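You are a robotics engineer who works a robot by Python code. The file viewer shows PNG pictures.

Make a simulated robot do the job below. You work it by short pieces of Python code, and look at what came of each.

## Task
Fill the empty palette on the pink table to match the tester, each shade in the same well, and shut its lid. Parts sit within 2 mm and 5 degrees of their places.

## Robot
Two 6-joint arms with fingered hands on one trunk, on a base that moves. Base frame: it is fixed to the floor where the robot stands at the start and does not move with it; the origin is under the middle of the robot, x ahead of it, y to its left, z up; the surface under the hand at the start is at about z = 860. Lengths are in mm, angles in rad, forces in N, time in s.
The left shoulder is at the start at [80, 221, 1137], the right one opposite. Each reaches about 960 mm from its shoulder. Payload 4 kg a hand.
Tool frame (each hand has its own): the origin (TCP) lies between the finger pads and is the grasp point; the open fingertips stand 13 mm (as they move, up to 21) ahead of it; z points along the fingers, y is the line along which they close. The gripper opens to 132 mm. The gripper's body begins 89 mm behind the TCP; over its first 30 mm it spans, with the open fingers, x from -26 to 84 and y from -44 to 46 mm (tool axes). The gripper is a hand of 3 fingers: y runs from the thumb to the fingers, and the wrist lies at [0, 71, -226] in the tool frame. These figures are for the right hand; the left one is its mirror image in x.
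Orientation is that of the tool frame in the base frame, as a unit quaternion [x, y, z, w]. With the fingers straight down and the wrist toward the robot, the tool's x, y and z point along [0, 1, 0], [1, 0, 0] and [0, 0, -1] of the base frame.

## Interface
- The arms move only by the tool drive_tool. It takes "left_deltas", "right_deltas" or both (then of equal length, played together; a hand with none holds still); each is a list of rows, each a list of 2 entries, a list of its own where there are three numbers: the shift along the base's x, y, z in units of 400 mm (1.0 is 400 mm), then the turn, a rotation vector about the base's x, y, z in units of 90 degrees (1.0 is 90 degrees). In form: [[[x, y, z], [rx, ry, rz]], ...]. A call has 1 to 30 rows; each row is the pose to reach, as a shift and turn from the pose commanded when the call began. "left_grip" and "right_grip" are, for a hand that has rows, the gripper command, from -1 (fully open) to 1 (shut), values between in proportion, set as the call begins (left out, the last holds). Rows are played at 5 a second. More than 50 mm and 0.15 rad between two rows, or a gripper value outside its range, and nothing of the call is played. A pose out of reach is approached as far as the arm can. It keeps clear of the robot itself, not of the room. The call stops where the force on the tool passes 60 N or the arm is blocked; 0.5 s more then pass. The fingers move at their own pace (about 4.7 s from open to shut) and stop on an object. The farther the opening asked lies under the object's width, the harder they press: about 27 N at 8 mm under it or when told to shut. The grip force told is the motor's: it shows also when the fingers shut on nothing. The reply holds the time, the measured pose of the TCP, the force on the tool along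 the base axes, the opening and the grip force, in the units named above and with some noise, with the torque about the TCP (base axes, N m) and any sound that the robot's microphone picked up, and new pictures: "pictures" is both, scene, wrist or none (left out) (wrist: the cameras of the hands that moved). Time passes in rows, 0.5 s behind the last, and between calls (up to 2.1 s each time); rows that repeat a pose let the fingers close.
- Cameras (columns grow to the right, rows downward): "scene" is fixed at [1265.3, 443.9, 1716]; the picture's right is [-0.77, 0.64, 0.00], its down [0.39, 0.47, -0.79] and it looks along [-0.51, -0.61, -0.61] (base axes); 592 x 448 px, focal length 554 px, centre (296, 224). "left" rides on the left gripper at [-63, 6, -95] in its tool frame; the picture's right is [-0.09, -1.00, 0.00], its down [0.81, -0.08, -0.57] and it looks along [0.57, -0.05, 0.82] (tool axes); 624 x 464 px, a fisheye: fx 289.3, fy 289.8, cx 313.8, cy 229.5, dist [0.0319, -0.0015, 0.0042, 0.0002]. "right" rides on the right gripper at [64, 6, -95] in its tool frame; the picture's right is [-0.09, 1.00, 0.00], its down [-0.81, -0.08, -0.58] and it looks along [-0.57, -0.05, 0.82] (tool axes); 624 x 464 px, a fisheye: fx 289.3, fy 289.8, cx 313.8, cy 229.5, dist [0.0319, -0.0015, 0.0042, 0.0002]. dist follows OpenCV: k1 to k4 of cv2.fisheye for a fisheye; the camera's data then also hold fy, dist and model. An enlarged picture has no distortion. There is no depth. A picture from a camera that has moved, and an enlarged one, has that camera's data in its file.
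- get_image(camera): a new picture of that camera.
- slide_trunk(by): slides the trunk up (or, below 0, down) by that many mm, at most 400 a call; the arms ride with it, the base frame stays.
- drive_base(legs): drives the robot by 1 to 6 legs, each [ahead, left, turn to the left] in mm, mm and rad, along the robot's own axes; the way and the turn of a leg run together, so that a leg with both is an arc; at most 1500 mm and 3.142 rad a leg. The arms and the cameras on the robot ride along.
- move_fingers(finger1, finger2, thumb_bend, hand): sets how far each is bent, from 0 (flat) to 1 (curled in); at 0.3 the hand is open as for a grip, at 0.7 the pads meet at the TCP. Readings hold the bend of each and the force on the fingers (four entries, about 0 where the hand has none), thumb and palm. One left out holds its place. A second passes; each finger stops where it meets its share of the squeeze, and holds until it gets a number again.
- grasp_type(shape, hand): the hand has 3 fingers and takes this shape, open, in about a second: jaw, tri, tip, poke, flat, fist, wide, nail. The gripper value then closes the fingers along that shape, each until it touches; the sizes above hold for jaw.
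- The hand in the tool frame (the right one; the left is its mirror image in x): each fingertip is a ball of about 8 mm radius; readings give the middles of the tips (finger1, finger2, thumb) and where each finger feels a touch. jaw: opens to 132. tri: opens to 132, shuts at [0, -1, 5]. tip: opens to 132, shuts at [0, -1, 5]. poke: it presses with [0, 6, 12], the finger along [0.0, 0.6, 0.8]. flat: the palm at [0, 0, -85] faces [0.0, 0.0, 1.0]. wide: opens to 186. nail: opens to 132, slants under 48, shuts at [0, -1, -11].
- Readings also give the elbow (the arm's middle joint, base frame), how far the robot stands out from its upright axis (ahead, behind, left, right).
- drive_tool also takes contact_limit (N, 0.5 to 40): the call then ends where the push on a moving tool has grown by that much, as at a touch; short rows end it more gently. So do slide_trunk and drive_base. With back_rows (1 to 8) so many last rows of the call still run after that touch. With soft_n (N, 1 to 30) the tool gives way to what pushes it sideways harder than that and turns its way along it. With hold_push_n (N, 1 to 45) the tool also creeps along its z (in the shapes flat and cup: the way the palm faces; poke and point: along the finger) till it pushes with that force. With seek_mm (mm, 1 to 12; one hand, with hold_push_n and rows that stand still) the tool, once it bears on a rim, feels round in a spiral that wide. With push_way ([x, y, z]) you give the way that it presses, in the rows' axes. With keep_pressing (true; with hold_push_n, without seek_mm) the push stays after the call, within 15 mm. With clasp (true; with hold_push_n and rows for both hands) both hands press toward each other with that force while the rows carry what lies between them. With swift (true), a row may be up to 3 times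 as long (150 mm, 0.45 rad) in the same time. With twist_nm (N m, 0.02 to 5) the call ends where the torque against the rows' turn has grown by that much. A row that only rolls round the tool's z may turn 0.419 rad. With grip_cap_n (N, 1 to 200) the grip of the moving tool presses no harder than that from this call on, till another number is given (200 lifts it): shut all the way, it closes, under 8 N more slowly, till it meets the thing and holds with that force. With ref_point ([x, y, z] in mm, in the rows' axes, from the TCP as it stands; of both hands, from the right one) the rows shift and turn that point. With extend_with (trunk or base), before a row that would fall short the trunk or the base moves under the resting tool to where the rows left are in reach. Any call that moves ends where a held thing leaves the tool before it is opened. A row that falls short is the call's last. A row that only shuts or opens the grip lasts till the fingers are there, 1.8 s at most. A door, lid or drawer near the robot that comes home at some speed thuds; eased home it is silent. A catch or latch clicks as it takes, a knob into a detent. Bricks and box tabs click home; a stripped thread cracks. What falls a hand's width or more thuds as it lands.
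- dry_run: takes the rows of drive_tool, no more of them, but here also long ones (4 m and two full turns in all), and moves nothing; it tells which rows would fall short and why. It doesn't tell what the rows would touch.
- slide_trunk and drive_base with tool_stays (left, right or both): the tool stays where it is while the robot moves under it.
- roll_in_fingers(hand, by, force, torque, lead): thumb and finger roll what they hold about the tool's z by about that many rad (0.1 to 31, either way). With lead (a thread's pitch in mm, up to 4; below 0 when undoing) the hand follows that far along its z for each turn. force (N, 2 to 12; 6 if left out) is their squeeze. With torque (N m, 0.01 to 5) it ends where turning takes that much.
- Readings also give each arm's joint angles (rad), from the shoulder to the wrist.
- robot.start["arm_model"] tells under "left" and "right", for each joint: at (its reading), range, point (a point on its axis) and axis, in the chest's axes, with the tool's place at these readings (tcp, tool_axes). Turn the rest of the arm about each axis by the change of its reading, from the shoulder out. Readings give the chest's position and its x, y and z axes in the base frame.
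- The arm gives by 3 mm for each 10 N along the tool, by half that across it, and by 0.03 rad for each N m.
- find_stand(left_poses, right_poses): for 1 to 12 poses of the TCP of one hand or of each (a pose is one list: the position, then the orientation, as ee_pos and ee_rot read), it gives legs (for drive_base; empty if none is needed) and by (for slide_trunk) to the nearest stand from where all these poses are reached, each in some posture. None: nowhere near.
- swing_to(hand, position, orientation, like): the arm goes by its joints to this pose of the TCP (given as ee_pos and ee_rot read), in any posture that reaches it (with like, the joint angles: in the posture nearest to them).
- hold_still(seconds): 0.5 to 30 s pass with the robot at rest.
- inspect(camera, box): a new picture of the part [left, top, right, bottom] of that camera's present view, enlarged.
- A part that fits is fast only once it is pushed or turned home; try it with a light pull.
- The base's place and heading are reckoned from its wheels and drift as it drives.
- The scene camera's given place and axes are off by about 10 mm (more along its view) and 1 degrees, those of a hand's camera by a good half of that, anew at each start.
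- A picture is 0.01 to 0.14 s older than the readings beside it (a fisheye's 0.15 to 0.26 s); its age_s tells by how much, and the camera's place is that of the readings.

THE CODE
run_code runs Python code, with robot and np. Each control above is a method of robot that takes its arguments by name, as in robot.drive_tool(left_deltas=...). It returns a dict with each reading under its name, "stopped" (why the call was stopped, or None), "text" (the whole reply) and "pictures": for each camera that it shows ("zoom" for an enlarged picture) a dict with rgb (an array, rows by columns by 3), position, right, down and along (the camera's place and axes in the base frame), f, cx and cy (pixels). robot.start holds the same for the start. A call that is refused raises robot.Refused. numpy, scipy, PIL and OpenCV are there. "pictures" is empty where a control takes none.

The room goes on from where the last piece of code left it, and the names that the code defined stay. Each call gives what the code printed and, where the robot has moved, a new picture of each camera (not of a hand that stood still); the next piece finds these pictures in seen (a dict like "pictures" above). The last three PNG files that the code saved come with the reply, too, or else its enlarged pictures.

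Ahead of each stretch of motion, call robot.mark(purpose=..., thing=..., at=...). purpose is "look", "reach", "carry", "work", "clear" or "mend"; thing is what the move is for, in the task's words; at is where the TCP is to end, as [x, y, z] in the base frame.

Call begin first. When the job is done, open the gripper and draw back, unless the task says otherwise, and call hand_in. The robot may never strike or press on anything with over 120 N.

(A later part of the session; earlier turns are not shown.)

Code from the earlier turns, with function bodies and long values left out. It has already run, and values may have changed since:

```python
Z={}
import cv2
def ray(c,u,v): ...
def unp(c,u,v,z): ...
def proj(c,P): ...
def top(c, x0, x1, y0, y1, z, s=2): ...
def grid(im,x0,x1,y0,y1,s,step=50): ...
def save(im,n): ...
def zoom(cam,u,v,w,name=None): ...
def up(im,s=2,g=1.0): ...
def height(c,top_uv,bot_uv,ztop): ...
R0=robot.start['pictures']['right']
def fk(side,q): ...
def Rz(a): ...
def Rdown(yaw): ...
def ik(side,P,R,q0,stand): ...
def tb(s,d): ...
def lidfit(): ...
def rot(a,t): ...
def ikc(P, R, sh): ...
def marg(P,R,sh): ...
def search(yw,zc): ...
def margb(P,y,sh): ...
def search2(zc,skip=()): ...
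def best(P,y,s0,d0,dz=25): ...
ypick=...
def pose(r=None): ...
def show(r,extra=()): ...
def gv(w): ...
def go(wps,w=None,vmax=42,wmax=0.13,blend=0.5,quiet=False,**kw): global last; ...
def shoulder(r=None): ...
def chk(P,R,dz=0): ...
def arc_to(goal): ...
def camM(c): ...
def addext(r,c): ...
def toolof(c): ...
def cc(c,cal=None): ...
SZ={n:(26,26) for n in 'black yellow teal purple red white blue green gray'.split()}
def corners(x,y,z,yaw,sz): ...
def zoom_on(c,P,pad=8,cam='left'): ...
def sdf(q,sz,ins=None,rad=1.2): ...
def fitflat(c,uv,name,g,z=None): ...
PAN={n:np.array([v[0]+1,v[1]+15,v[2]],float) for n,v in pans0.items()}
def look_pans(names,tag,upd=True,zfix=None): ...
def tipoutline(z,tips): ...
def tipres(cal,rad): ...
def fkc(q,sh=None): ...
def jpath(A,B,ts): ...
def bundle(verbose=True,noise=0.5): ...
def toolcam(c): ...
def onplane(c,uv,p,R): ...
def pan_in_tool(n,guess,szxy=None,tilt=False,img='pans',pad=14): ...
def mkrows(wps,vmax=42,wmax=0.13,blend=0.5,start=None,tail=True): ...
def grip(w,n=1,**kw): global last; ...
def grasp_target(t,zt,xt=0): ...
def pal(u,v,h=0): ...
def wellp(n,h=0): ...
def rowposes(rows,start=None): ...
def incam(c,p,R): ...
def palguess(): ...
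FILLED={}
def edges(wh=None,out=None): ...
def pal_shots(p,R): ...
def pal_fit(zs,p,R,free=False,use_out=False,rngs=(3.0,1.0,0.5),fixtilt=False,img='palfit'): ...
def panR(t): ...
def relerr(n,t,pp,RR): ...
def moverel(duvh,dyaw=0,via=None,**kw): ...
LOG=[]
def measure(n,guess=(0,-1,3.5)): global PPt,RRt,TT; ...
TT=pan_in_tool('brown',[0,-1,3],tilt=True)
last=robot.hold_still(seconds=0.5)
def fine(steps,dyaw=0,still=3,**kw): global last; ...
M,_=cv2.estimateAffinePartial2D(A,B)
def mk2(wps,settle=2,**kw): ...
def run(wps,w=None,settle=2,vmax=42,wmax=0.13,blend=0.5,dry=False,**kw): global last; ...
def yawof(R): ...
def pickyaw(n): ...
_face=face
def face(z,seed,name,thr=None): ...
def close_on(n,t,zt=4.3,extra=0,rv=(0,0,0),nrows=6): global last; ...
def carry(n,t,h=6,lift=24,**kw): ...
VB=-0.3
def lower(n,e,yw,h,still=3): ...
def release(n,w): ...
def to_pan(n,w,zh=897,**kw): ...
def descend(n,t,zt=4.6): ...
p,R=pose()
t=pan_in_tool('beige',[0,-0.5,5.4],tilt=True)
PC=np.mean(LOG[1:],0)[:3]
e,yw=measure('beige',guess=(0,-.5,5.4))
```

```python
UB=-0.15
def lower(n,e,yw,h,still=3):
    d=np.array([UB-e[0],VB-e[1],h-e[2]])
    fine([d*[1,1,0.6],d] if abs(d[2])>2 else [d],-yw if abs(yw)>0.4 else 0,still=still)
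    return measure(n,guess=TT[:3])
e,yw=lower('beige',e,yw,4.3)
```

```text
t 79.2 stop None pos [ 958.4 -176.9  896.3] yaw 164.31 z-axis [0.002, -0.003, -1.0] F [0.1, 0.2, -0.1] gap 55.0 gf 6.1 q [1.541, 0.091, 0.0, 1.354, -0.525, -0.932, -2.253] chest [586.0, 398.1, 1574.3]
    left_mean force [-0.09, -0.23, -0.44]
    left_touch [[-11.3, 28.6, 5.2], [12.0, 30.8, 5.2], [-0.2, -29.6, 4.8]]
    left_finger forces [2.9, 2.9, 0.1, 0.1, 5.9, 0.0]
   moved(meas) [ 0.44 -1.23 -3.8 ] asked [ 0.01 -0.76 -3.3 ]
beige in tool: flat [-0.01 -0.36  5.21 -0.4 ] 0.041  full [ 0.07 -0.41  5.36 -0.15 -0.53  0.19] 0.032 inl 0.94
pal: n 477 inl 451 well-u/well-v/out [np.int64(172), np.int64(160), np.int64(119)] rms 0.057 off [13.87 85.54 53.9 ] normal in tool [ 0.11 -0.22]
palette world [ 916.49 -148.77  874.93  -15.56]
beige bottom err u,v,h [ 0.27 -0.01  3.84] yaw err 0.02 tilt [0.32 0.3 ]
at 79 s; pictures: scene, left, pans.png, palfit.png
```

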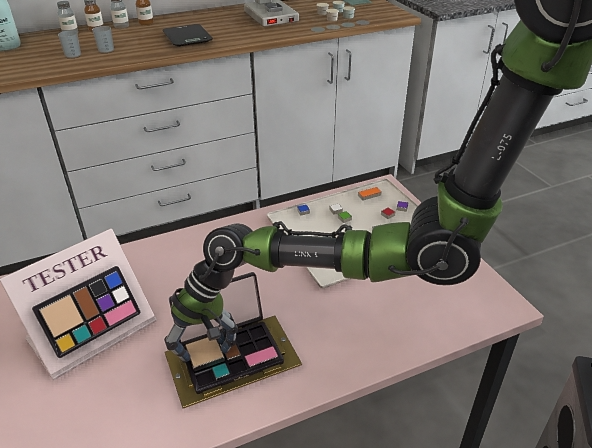

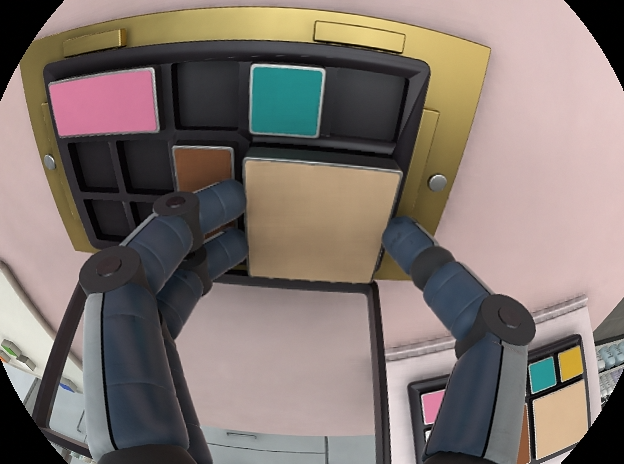

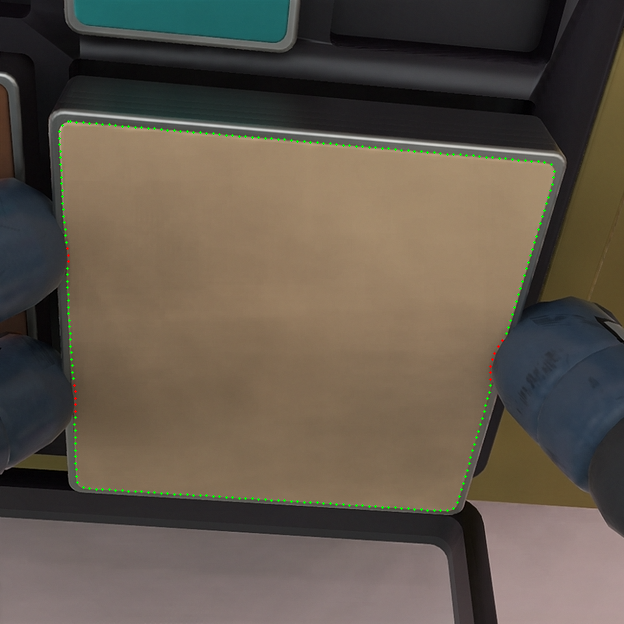

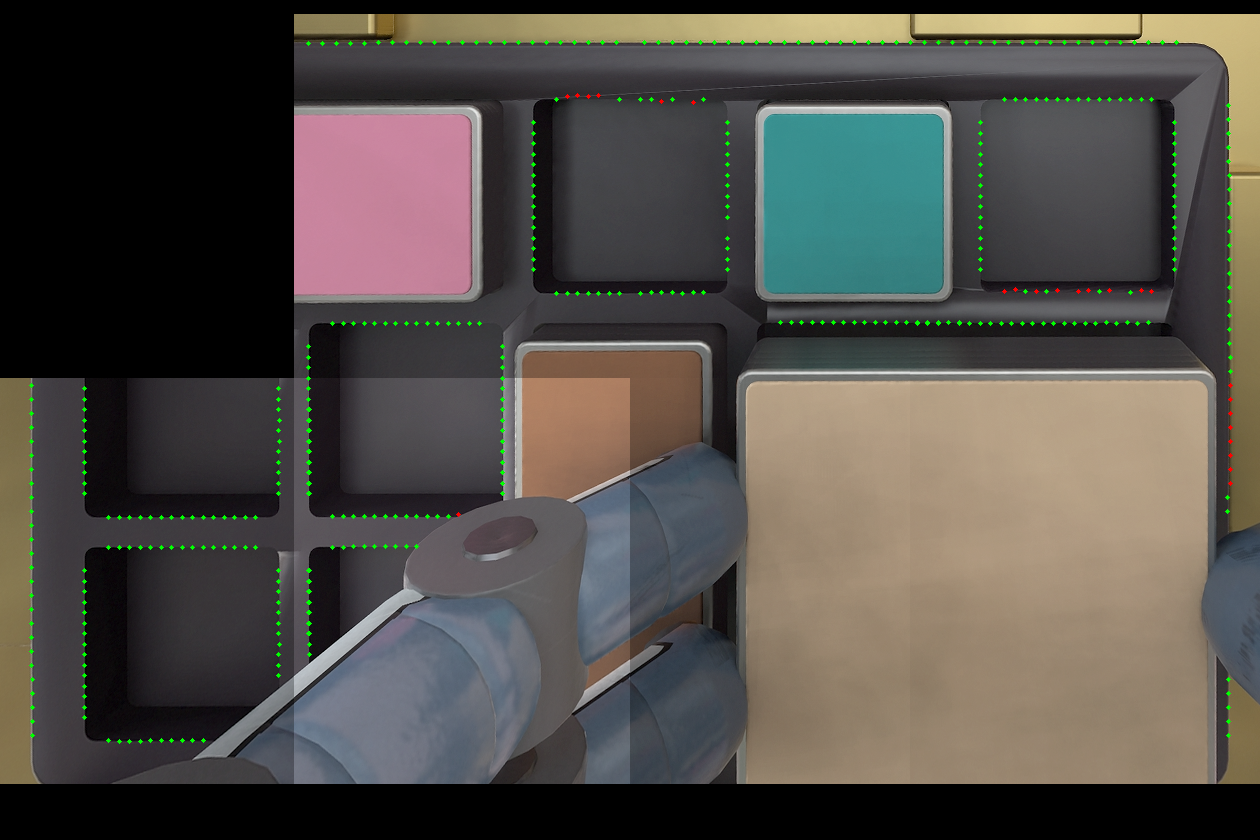

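```python
UB=-0.25
e,yw=lower('beige',e,0,e[2]+0.1,still=2)
if abs(e[0]-UB)<0.55 and abs(e[1]-VB)<0.6: e,yw=release('beige',66)
```

```text
t 79.9 stop None pos [ 958.4 -176.8  896.3] yaw 164.31 z-axis [0.001, -0.004, -1.0] F [-0.9, 0.3, -0.5] gap 55.0 gf 5.9 q [1.541, 0.089, 0.0, 1.354, -0.525, -0.932, -2.253] chest [586.0, 398.1, 1574.3]
    left_mean force [-0.18, 0.11, -0.46]
    left_touch [[-11.0, 29.2, 4.5], [11.9, 30.6, 5.0], [-0.1, -30.0, 5.0]]
    left_finger forces [2.9, 3.0, 0.0, 0.1, 5.9, 0.1]
   moved(meas) [-0.03  0.1   0.  ] asked [-0.52 -0.29  0.1 ]
beige in tool: flat [-0.02 -0.35  5.21 -0.4 ] 0.039  full [ 0.04 -0.38  5.31 -0.18 -0.5   0.15] 0.031 inl 0.93
pal: n 476 inl 448 well-u/well-v/out [np.int64(173), np.int64(156), np.int64(119)] rms 0.055 off [13.87 85.54 53.9 ] normal in tool [ 0.11 -0.2 ]
palette world [ 916.72 -148.93  875.12  -15.55]
beige bottom err u,v,h [-0.08  0.17  3.72] yaw err 0.05 tilt [0.29 0.26]
t 81.1 stop None pos [ 957.9 -176.5  896.6] yaw 164.31 z-axis [0.002, -0.003, -1.0] F [-0.5, -0.1, 0.3] gap 65.0 gf 0.0 q [1.541, 0.089, 0.0, 1.356, -0.525, -0.932, -2.253] chest [586.0, 398.1, 1574.3]
    left_fingertips [[-11.7, 40.0, 4.5], [12.3, 39.9, 5.9], [0.4, -42.5, 3.3]]
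    left_finger forces [0.1, 0.0, 0.0, 0.0, 0.0, 0.0]
[]
beige in tool: flat [ 0.25 -1.04 16.23 -0.12] 0.028  full [ 0.25 -1.07 16.24 -0.04 -0.27  0.04] 0.027 inl 1.00
pal: n 427 inl 397 well-u/well-v/out [np.int64(164), np.int64(106), np.int64(127)] rms 0.062 off [13.87 85.54 53.9 ] normal in tool [ 0.14 -0.26]
palette world [ 916.71 -148.88  875.02  -15.57]
beige bottom err u,v,h [ 0.2   0.12 -6.79] yaw err -0.08 tilt [0.01 0.18]
at 81 s; pictures: scene, left, pans.png, palfit.png
```

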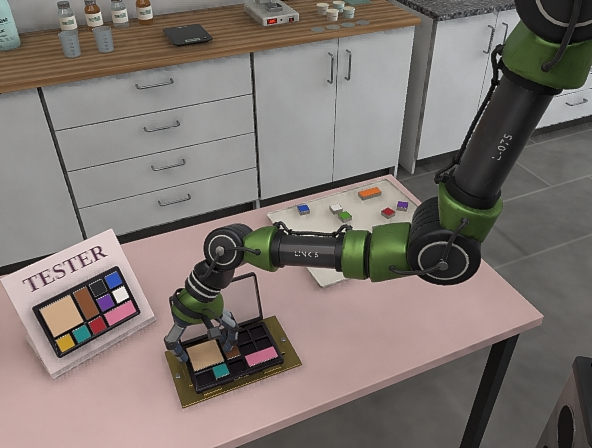

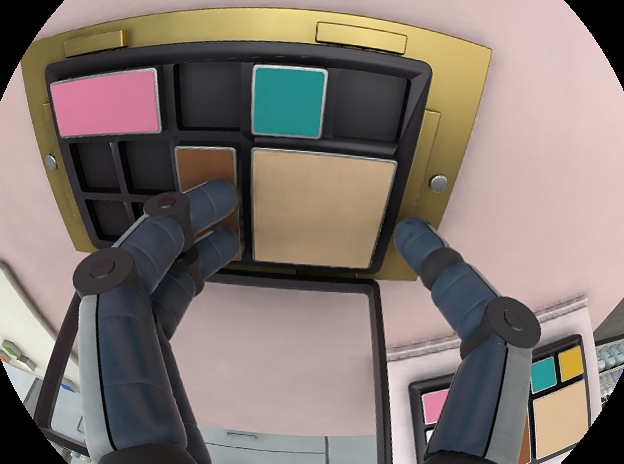

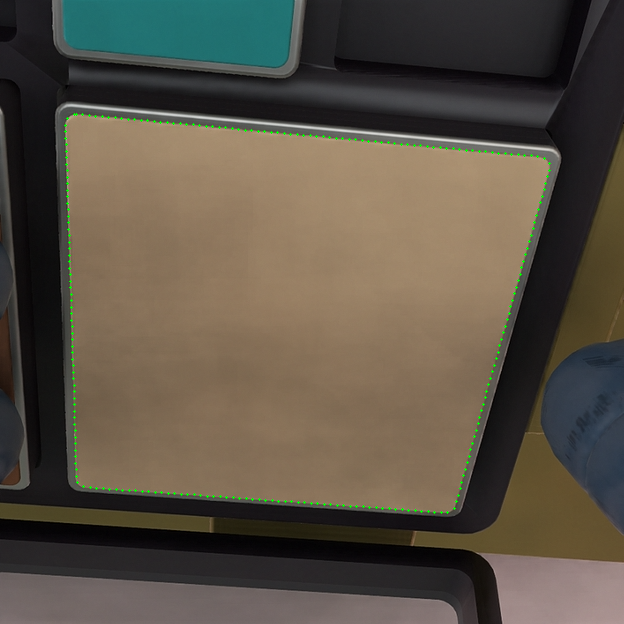

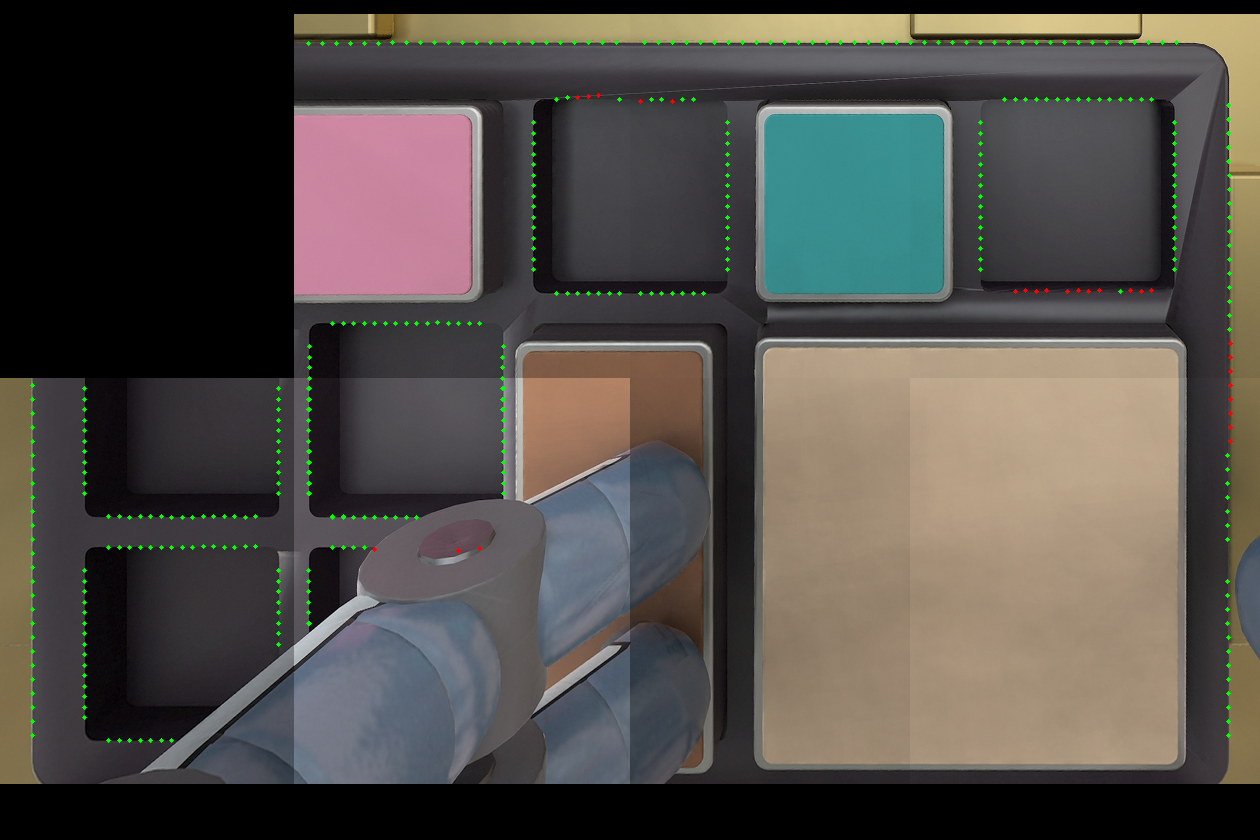

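```python
Minv=cv2.invertAffineTransform(M)
def top_sc(z,x0,x1,y0,y1,h,s):
    xs=np.arange(x0,x1,1/s); ys=np.arange(y1,y0,-1/s); X,Y=np.meshgrid(xs,ys); Q=np.stack([X,Y,np.ones_like(X)],-1)@Minv.T
    uv=(proj(z,np.concatenate([Q,np.full(X.shape+(1,),h)],-1))-.5).astype(np.float32); return cv2.remap(z['rgb'],uv[...,0],uv[...,1],cv2.INTER_CUBIC)
def drawgrip(im,n,y,w,x0,y1,s,col):
    g=PAN[n]; Rg=Rdown(y)
    for q,r in(([-12,w/2+7.6,0],7.6),([12,w/2+7.6,0],7.6),([0,-w/2-8.5,0],8.5)):
        P=np.r_[g[:2],0]+Rg@q; cv2.circle(im,(int((P[0]-x0)*s),int((y1-P[1])*s)),int(r*s),col,1)
def drawpans(im,x0,y1,s):
    for n,g in PAN.items():
        if n in FILLED: continue
        C=corners(g[0],g[1],0,g[2],np.array(SZ[n])+.9); cv2.polylines(im,[np.c_[(C[:,0]-x0)*s,(y1-C[:,1])*s].astype(np.int32)],True,(255,255,255),1)
im=top_sc(Z['tray'],250,400,-320,-80,863,4.5); drawpans(im,250,-80,4.5)
drawgrip(im,'black',167.3,34,250,-80,4.5,(0,0,255)); drawgrip(im,'yellow',106.6,34,250,-80,4.5,(255,0,0)); drawgrip(im,'yellow',286.6,34,250,-80,4.5,(0,255,0)); drawgrip(im,'purple',124.6,36,250,-80,4.5,(255,0,255)); drawgrip(im,'red',89,36,250,-80,4.5,(255,0,0))
R0b=dict(R0); R0b['position']=R0['position']+[-3.5,-4,0]
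im2=top(R0b,250,400,-320,-80,866,4.5); drawpans(im2,250,-80,4.5)
save(np.hstack([grid(im,250,400,-320,-80,4.5,20),im2]),'a')
z=zoom('scene',325,278,40,'rim'); save(up(z['rgb'],2),'b')
im=top_sc(Z['tray'],390,570,-470,-290,863,4.5); drawpans(im,390,-290,4.5); drawgrip(im,'blue',159.5,36,390,-290,4.5,(0,0,255)); drawgrip(im,'white',162.3,36,390,-290,4.5,(255,0,0)); save(im,'c')
```

```text
at 81 s; pictures: a.png, b.png, c.png
```

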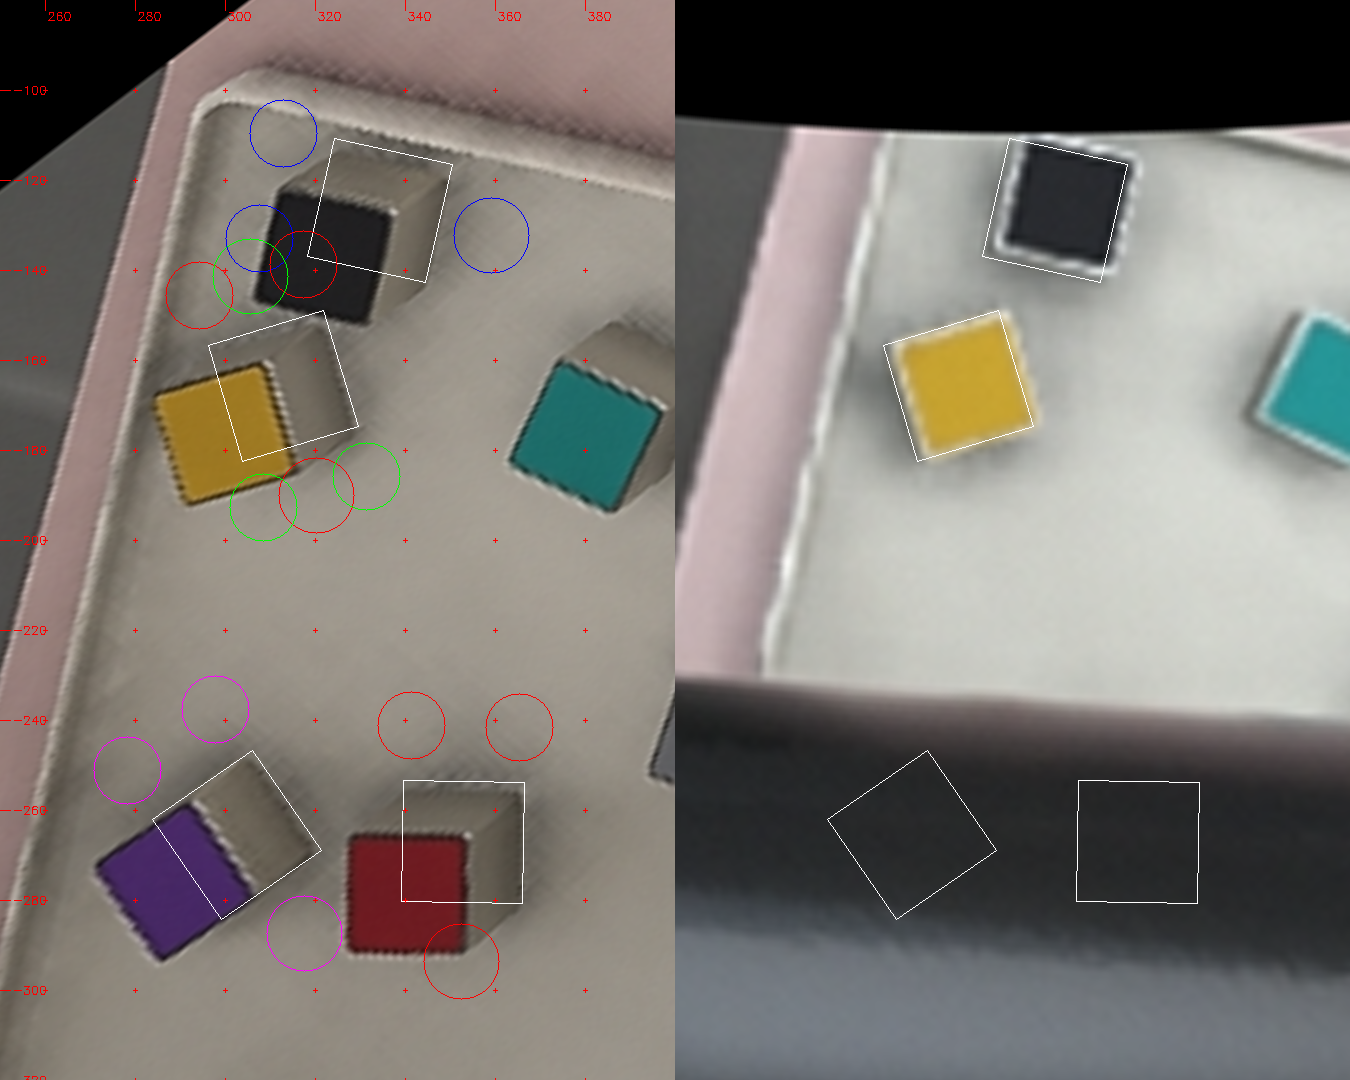

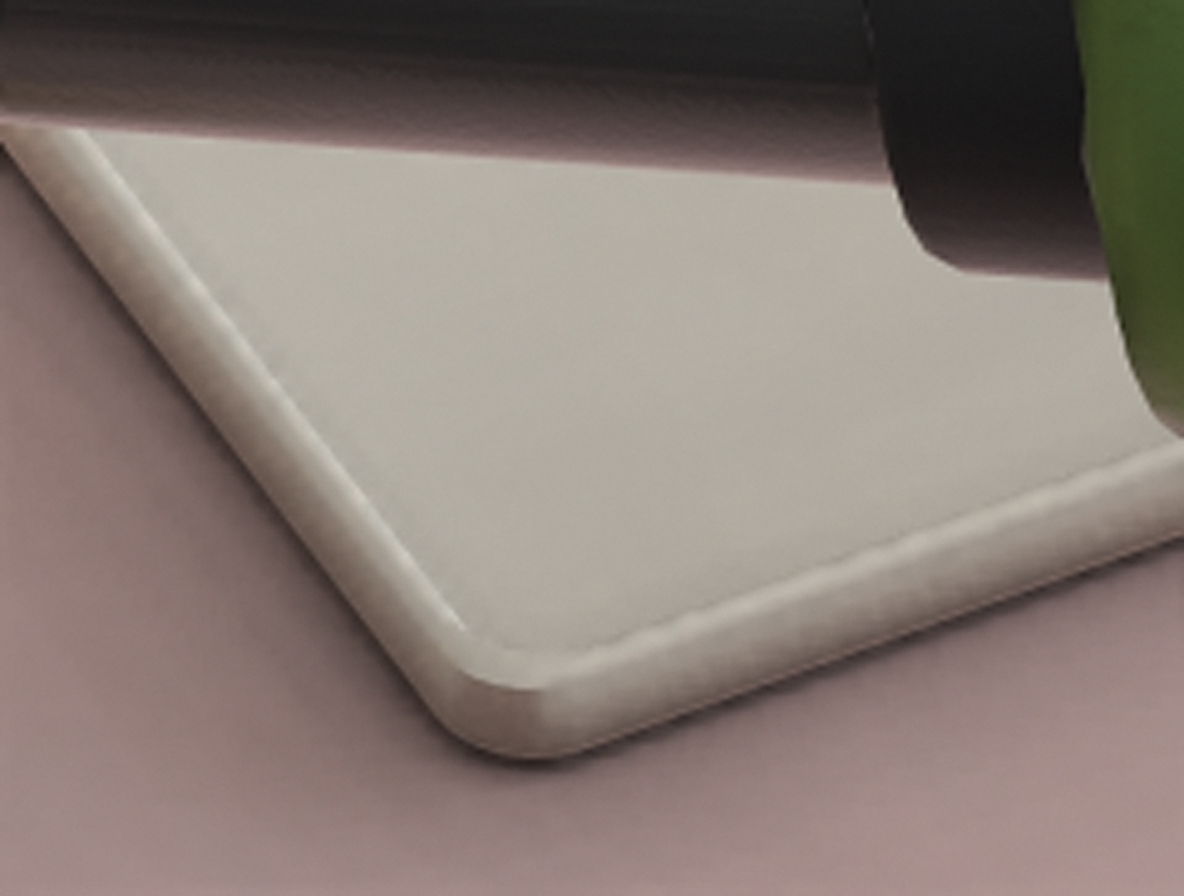

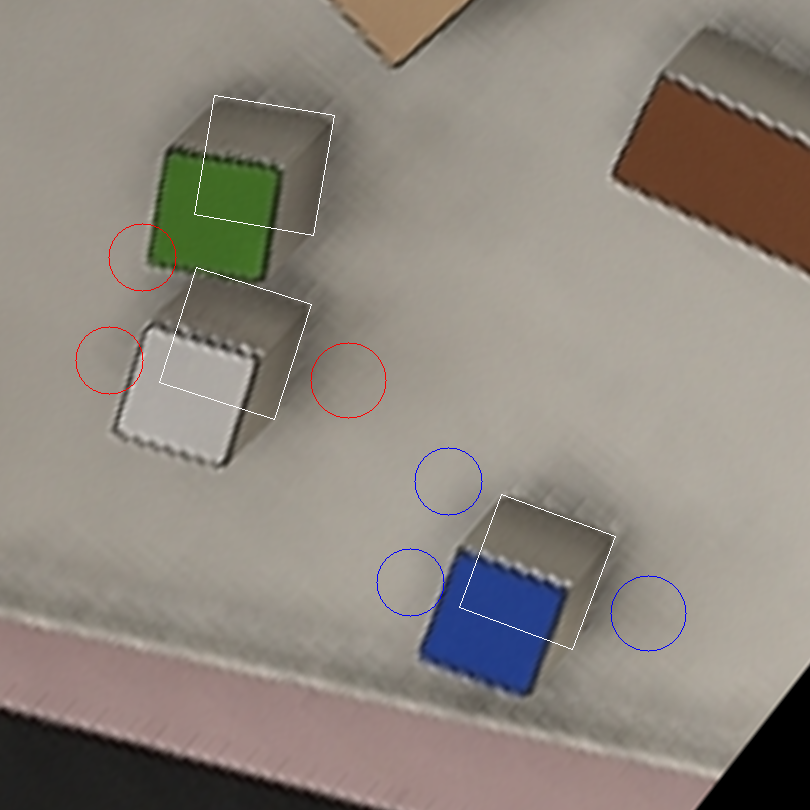

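```python
ypick['black']=182.7
to_pan('black',35)
t=pan_in_tool('black',[0,0,22])
def local_top(name,zt,w=35):
    z=robot.inspect(camera='left',box=[190,110,450,340])['pictures']['zoom']
    Rl=np.array([[0,-1,0],[-1,0,0],[0,0,-1.]]); im=top(incam(toolcam(z),np.array([0,0,zt]),Rl),-55,55,-40,40,0,9)
    for q,r in zip(last['left_fingertips'],(7.6,7.6,8.5)): cv2.circle(im,(int((55-q[1])*9),int((40+q[0])*9)),int(r*9),(255,0,0),1)
    save(im,name)
local_top('a',t[2]+9)
```

```text
21 rows; min margin 0.131 | every row is in reach
t 85.9 stop None pos [ 334.8 -126.3  897.7] yaw 167.34 z-axis [0.002, -0.003, -1.0] F [-0.3, 0.4, -0.4] gap 36.2 gf 0.0 q [-0.016, 0.321, 0.0, 1.049, -0.529, -1.838, -0.867] chest [583.7, 398.2, 1572.7]
   target [ 333.73 -126.65  897.  ]
black in tool: flat [-2.23 -1.28 22.25  0.27] 0.034  full [-2.12 -1.3  22.46  0.44 -0.5   0.44] 0.010 inl 1.00
at 86 s; pictures: scene, left, pans.png, a.png
```

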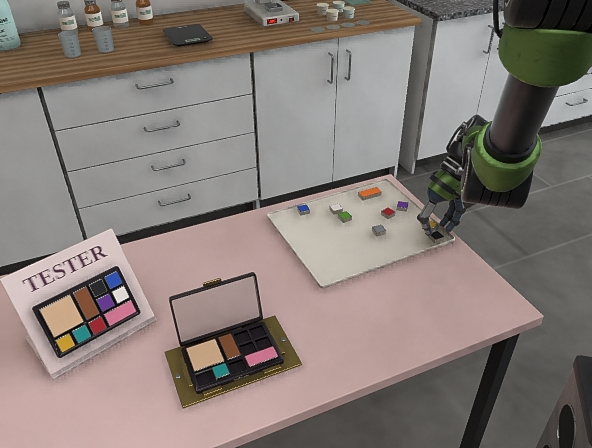

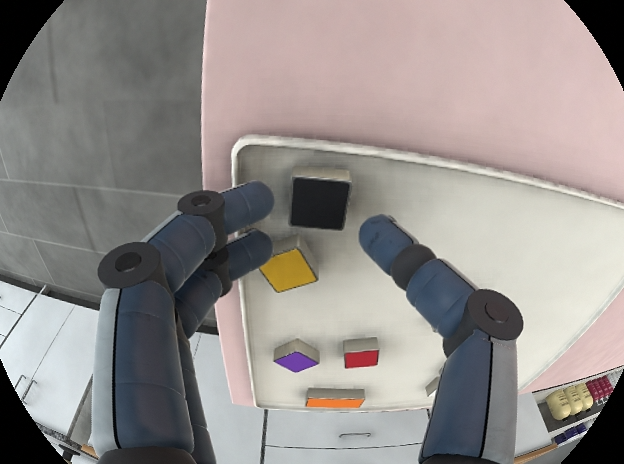

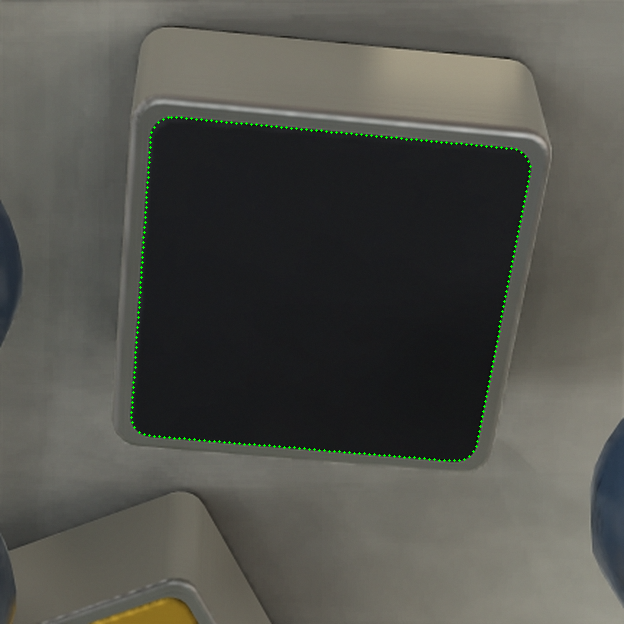

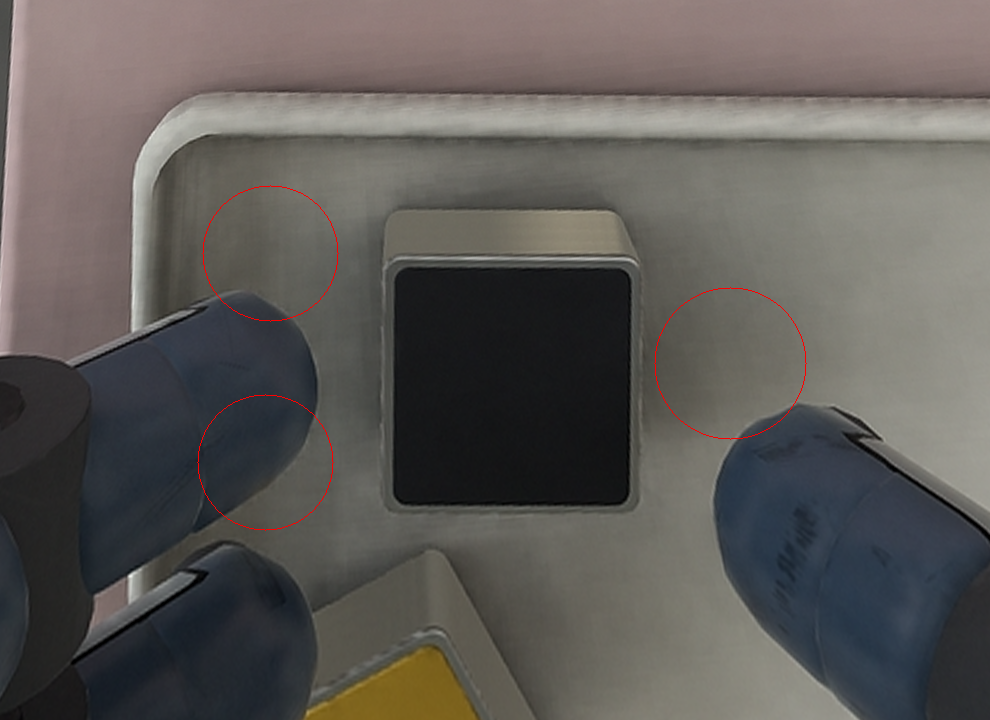

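```python
def take(n,t,zt=4.5):
    assert np.abs(t[:2]).max()<6 and abs(t[2]-22)<4
    t=descend(n,t,zt=zt+0.6)
    assert abs(t[0])<2.5 and abs(t[1]+0.9)<3 and abs(t[2]-zt)<2
    return close_on(n,t,zt=zt)
t=take('black',t)
```

```text
7 rows; min margin 0.186 | every row is in reach
t 87.5 stop None pos [ 335.4 -125.2  879.5] yaw 167.34 z-axis [0.002, -0.003, -1.0] F [0.4, -0.8, 0.0] gap 36.2 gf 0.0 q [-0.016, 0.339, 0.0, 0.969, -0.52, -1.782, -0.836] chest [583.7, 398.2, 1572.7]
   target [ 335.85 -124.25  880.55]
black in tool: flat [-1.17 -0.04  4.07  0.25] 0.031  full [-1.06 -0.07  4.24  0.43 -0.44  0.34] 0.010 inl 1.00
shift [-0.58  1.33  0.42]
t 88.9 stop None pos [ 335.4 -124.2  880. ] yaw 167.34 z-axis [0.002, -0.003, -1.0] F [0.7, -0.2, 0.0] gap 25.3 gf 6.2 q [-0.019, 0.34, 0.0, 0.967, -0.52, -1.784, -0.833] chest [583.7, 398.2, 1572.7]
    left_mean force [0.25, 0.01, 0.4]
    left_touch [[-11.1, 12.8, 5.2], [11.9, 14.0, 4.9], [0.5, -14.7, 3.8]]
    left_fingertips [[-11.5, 19.2, 5.5], [12.2, 19.9, 4.5], [0.0, -21.1, 3.7]]
    left_finger forces [3.2, 2.4, 0.1, 0.1, 5.6, 0.1]
black in tool: flat [-0.64 -0.68  4.49  1.31] 0.020  full [-0.73 -0.68  4.35  1.26  0.12 -0.16] 0.015 inl 0.84
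at 89 s; pictures: scene, left, pans.png
```

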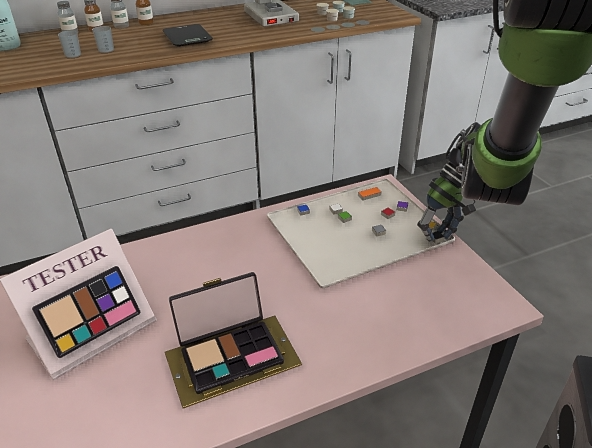

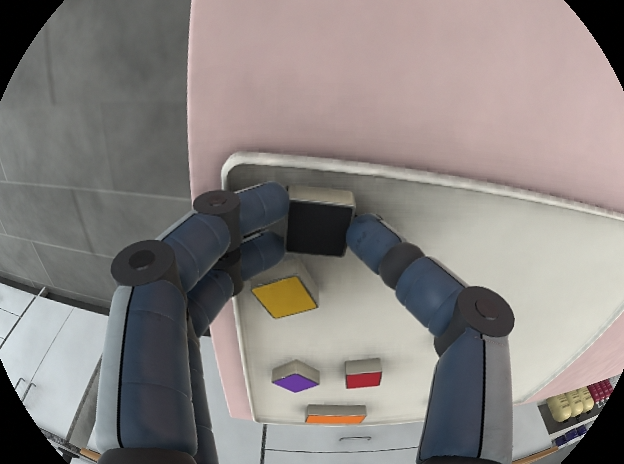

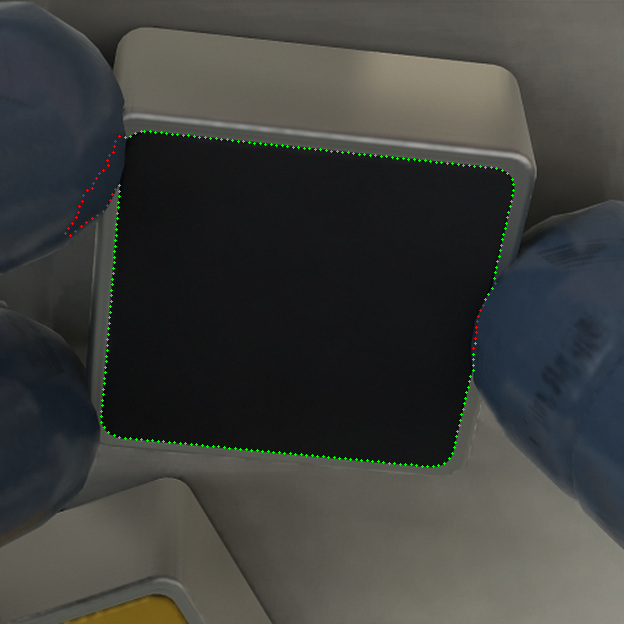

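```python
carry('black',t,h=7.5)
e,yw=measure('black',guess=t[:3])
save(up(zoom('scene',245,315,100)['rgb'],1.5,0.7),'a')
```

```text
21 rows; min margin 0.142 | every row is in reach
t 94.1 stop None pos [ 878.1 -170.   899.2] yaw 166.03 z-axis [0.005, -0.006, -1.0] F [0.8, -0.6, 0.1] gap 24.1 gf 5.9 q [1.36, -0.04, 0.0, 1.51, -0.607, -1.063, -2.061] chest [585.5, 398.8, 1573.8]
   target [ 877.33 -171.06  898.85]
black in tool: flat [-1.07 -1.01  4.13  0.49] 0.076  full [-0.79 -1.08  4.55  0.85 -0.61  0.5 ] 0.022 inl 0.66
pal: n 329 inl 311 well-u/well-v/out [np.int64(90), np.int64(123), np.int64(98)] rms 0.048 off [13.87 85.54 53.9 ] normal in tool [ 0.24 -0.48]
palette world [ 918.39 -147.55  874.42  -15.41]
black bottom err u,v,h [0.14 0.27 7.94] yaw err 0.59 tilt [0.11 0.74]
at 94 s; pictures: scene, left, pans.png, palfit.png, a.png
```

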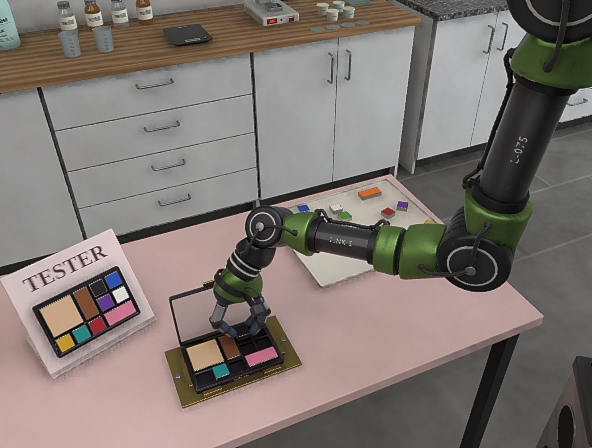

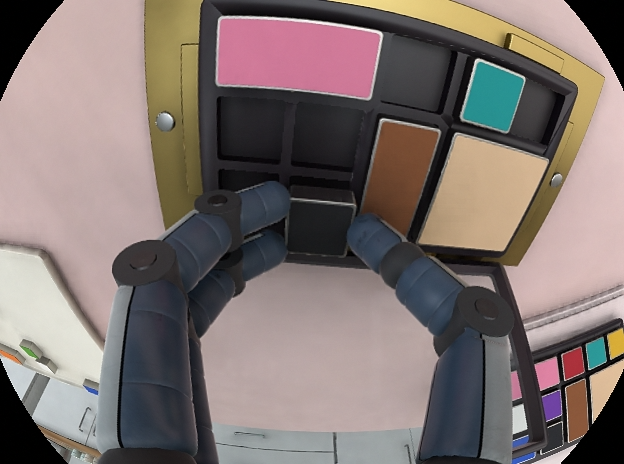

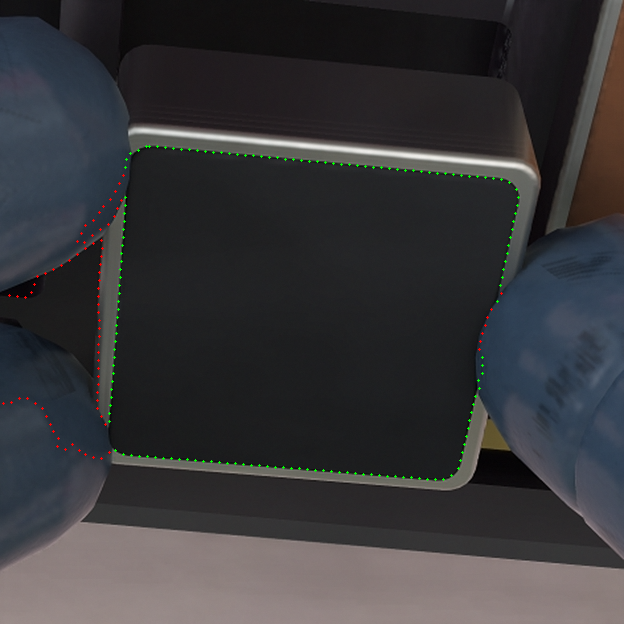

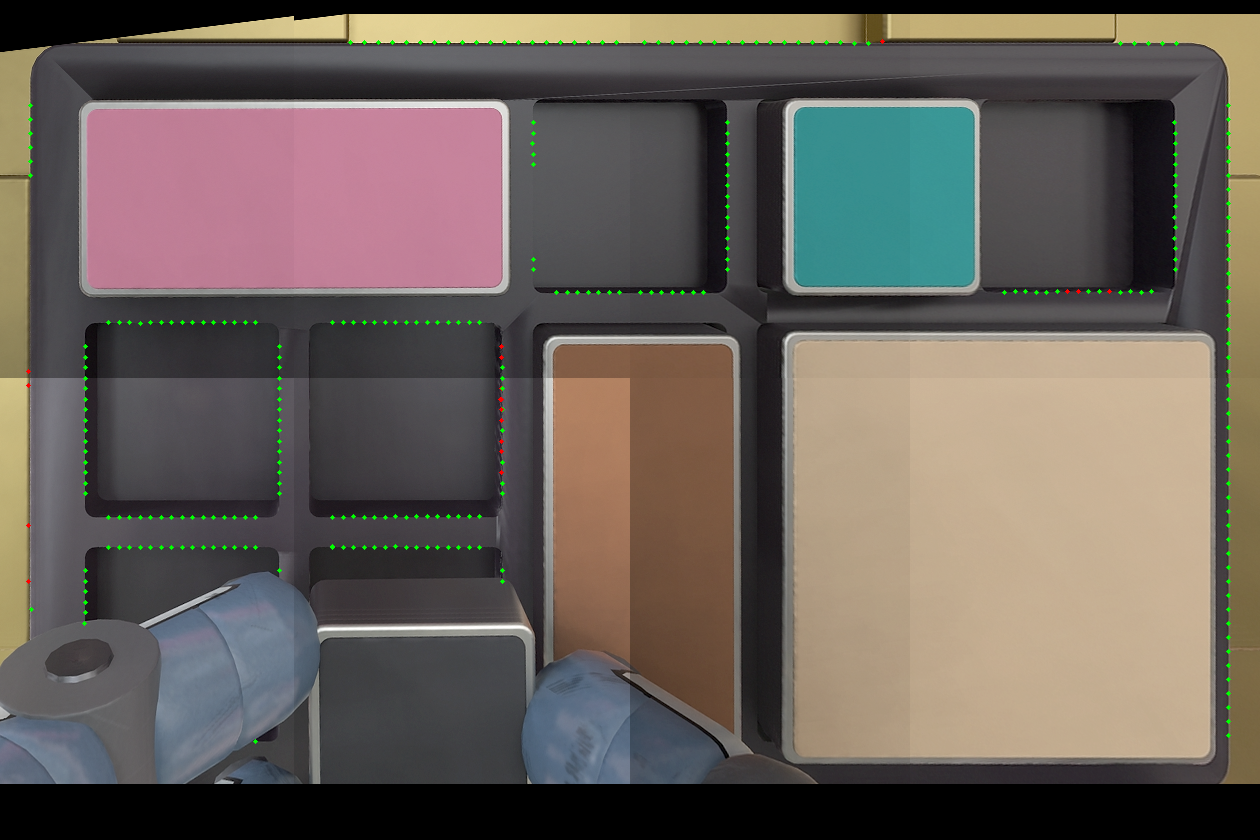

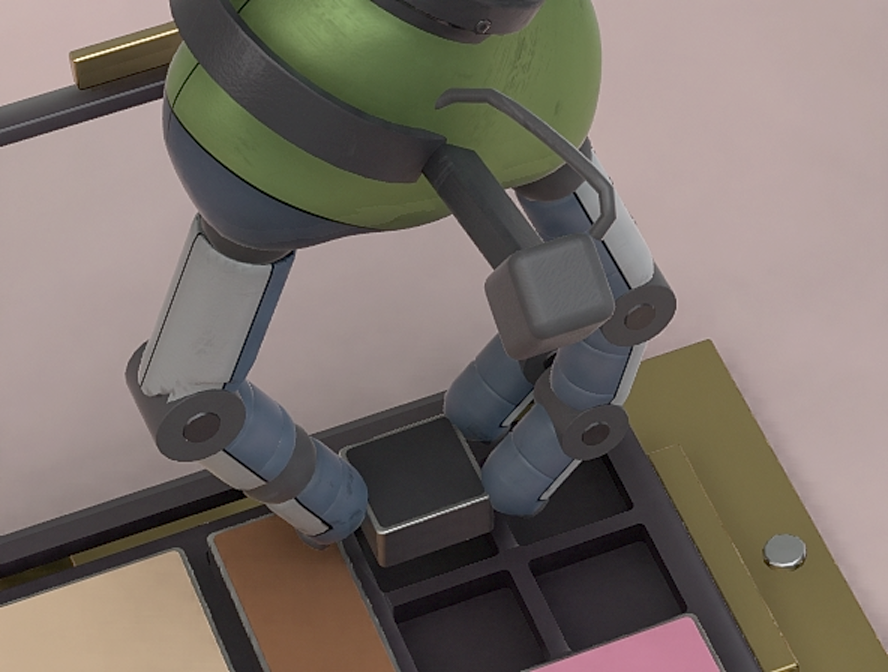

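```python
UB=-0.2; VB=-0.25
def face(z,seed,name,thr=None): return _face(z,seed,name,thr or {'gray':13,'black':28}.get(name))
def centred(): return abs(e[0]-UB)<0.55 and abs(e[1]-VB)<0.6 and abs(yw)<1.2
e,yw=lower('black',e,yw,4.7)
if centred(): e,yw=release('black',35)
```

```text
t 95.2 stop None pos [ 875.6 -169.6  895.5] yaw 164.89 z-axis [0.004, -0.002, -1.0] F [0.2, -0.5, -0.4] gap 24.1 gf 6.3 q [1.358, -0.04, 0.0, 1.501, -0.607, -1.049, -2.068] chest [585.4, 398.8, 1573.8]
    left_mean force [0.17, 0.06, -0.23]
    left_touch [[-10.3, 12.6, 5.0], [12.2, 12.9, 4.4], [-0.4, -14.3, 3.7]]
    left_finger forces [2.4, 2.6, 0.1, 0.1, 5.0, 0.0]
   moved(meas) [-2.52 -0.28 -3.7 ] asked [-0.34 -0.52 -3.24]
black in tool: flat [-0.82 -1.07  4.49  0.58] 0.046  full [-0.6  -1.11  4.82  0.89 -0.63  0.53] 0.016 inl 0.90
pal: n 318 inl 277 well-u/well-v/out [np.int64(87), np.int64(115), np.int64(75)] rms 0.047 off [13.87 85.54 53.9 ] normal in tool [ 0.06 -0.52]
palette world [ 917.25 -147.57  873.77  -15.73]
black bottom err u,v,h [-1.1  -0.02  4.57] yaw err -0.28 tilt [0.11 0.59]
at 95 s; pictures: scene, left, pans.png, palfit.png
```

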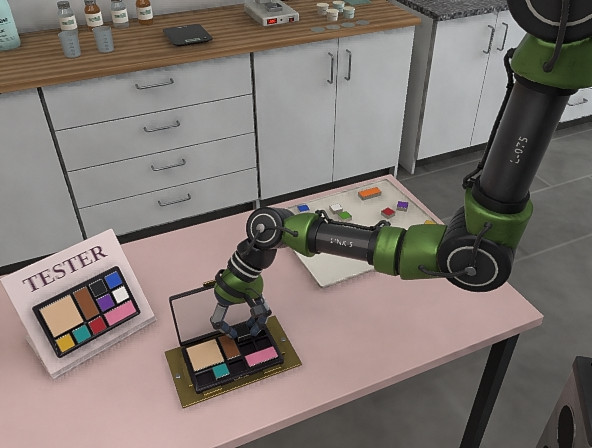

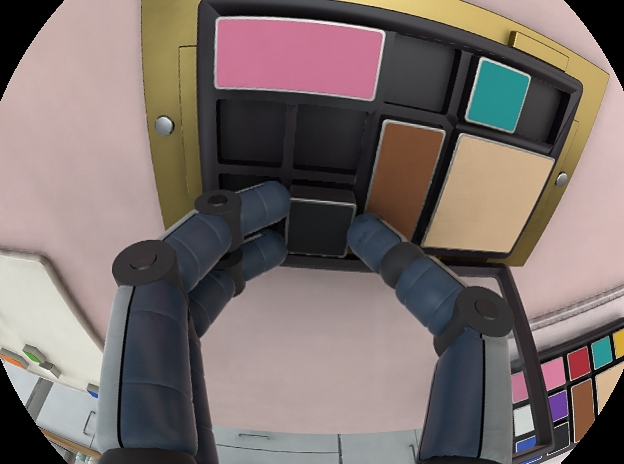

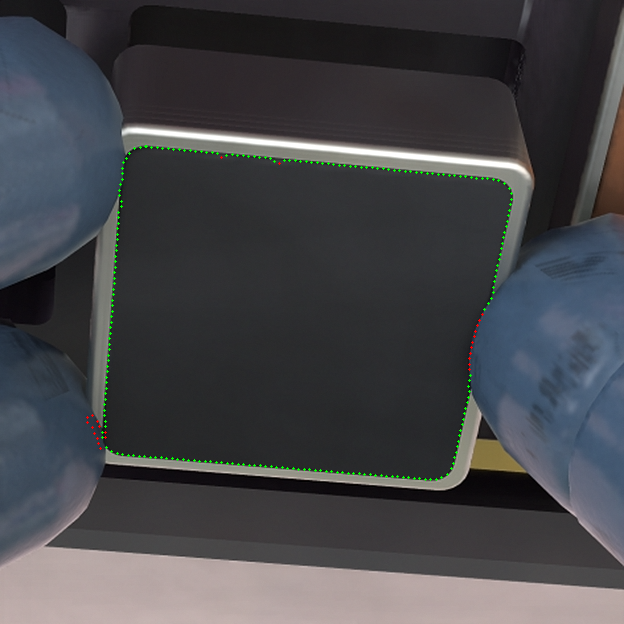

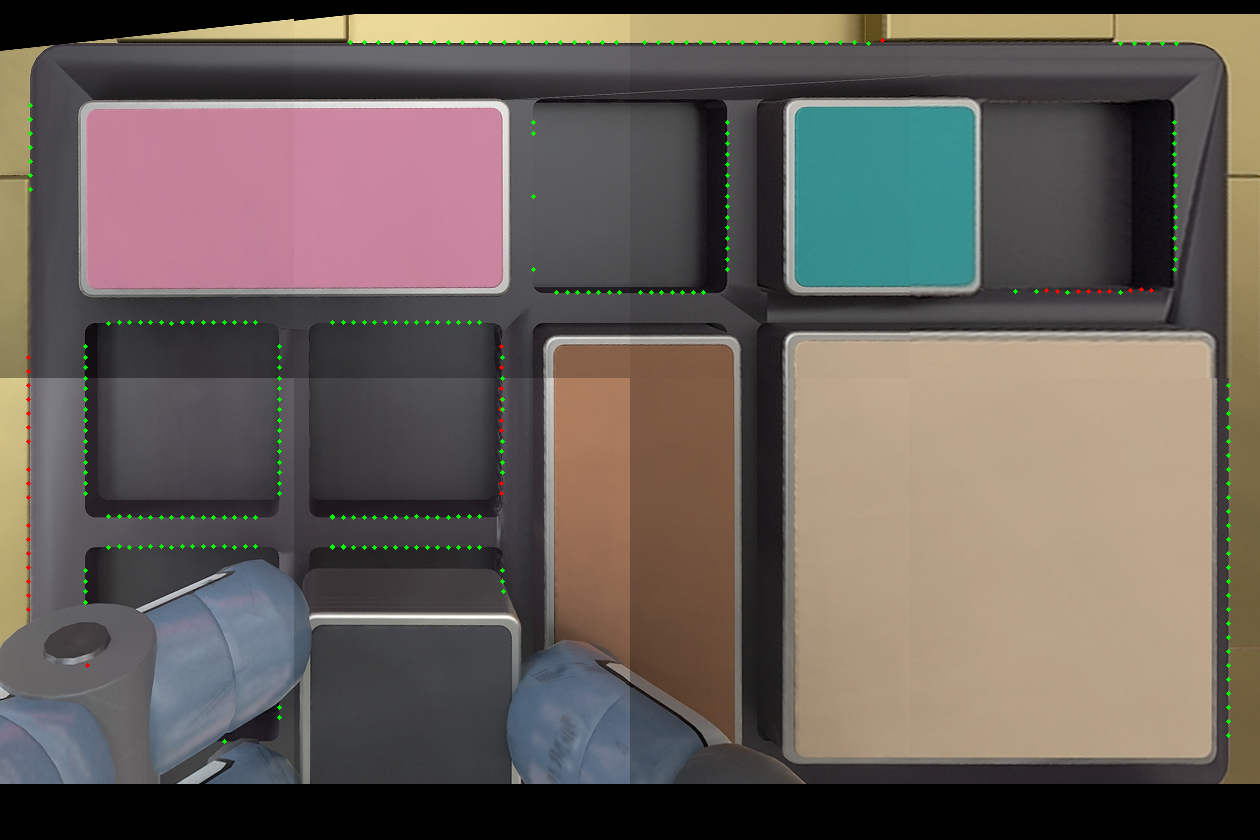

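```python
e,yw=lower('black',e,0,e[2],still=2)
if centred(): e,yw=release('black',35)
```

```text
t 95.9 stop None pos [ 876.8 -170.9  897.6] yaw 164.89 z-axis [0.004, -0.002, -1.0] F [-0.2, 0.5, -0.1] gap 24.1 gf 6.2 q [1.36, -0.037, 0.0, 1.499, -0.606, -1.049, -2.07] chest [585.5, 398.8, 1573.8]
    left_mean force [0.23, 0.14, 0.12]
    left_touch [[-10.6, 12.1, 4.9], [12.1, 13.6, 5.7], [0.5, -13.5, 4.9]]
    left_finger forces [2.4, 2.6, 0.1, 0.1, 5.0, 0.0]
   moved(meas) [ 1.5  -0.93  2.1 ] asked [ 0.9  -0.23  0.  ]
black in tool: flat [-0.84 -1.06  4.46  0.56] 0.046  full [-0.61 -1.11  4.81  0.89 -0.66  0.54] 0.015 inl 0.91
pal: n 384 inl 338 well-u/well-v/out [np.int64(89), np.int64(147), np.int64(102)] rms 0.049 off [13.87 85.54 53.9 ] normal in tool [ 0.11 -0.5 ]
palette world [ 917.66 -148.12  875.61  -15.71]
black bottom err u,v,h [-0.15 -0.51  4.88] yaw err -0.29 tilt [0.15 0.64]
t 97.1 stop None pos [ 876.7 -170.9  897.7] yaw 164.89 z-axis [0.004, -0.002, -1.0] F [0.1, -0.3, 0.4] gap 34.0 gf 0.0 q [1.36, -0.037, 0.0, 1.499, -0.606, -1.049, -2.07] chest [585.4, 398.8, 1573.8]
    left_fingertips [[-12.4, 24.8, 4.9], [12.4, 24.1, 4.9], [-0.2, -25.9, 4.5]]
    left_finger forces [0.0, 0.1, 0.0, 0.1, 0.0, 0.0]
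[]
black in tool: flat [-1.13 -0.77 16.26  0.59] 0.026  full [-1.05 -0.79 16.4   0.73 -0.39  0.31] 0.013 inl 1.00
pal: n 385 inl 334 well-u/well-v/out [np.int64(99), np.int64(134), np.int64(101)] rms 0.047 off [13.87 85.54 53.9 ] normal in tool [ 0.09 -0.51]
palette world [ 917.48 -148.06  875.66  -15.73]
black bottom err u,v,h [-0.21 -0.07 -6.68] yaw err -0.12 tilt [-0.13  0.39]
at 97 s; pictures: scene, left, pans.png, palfit.png
```

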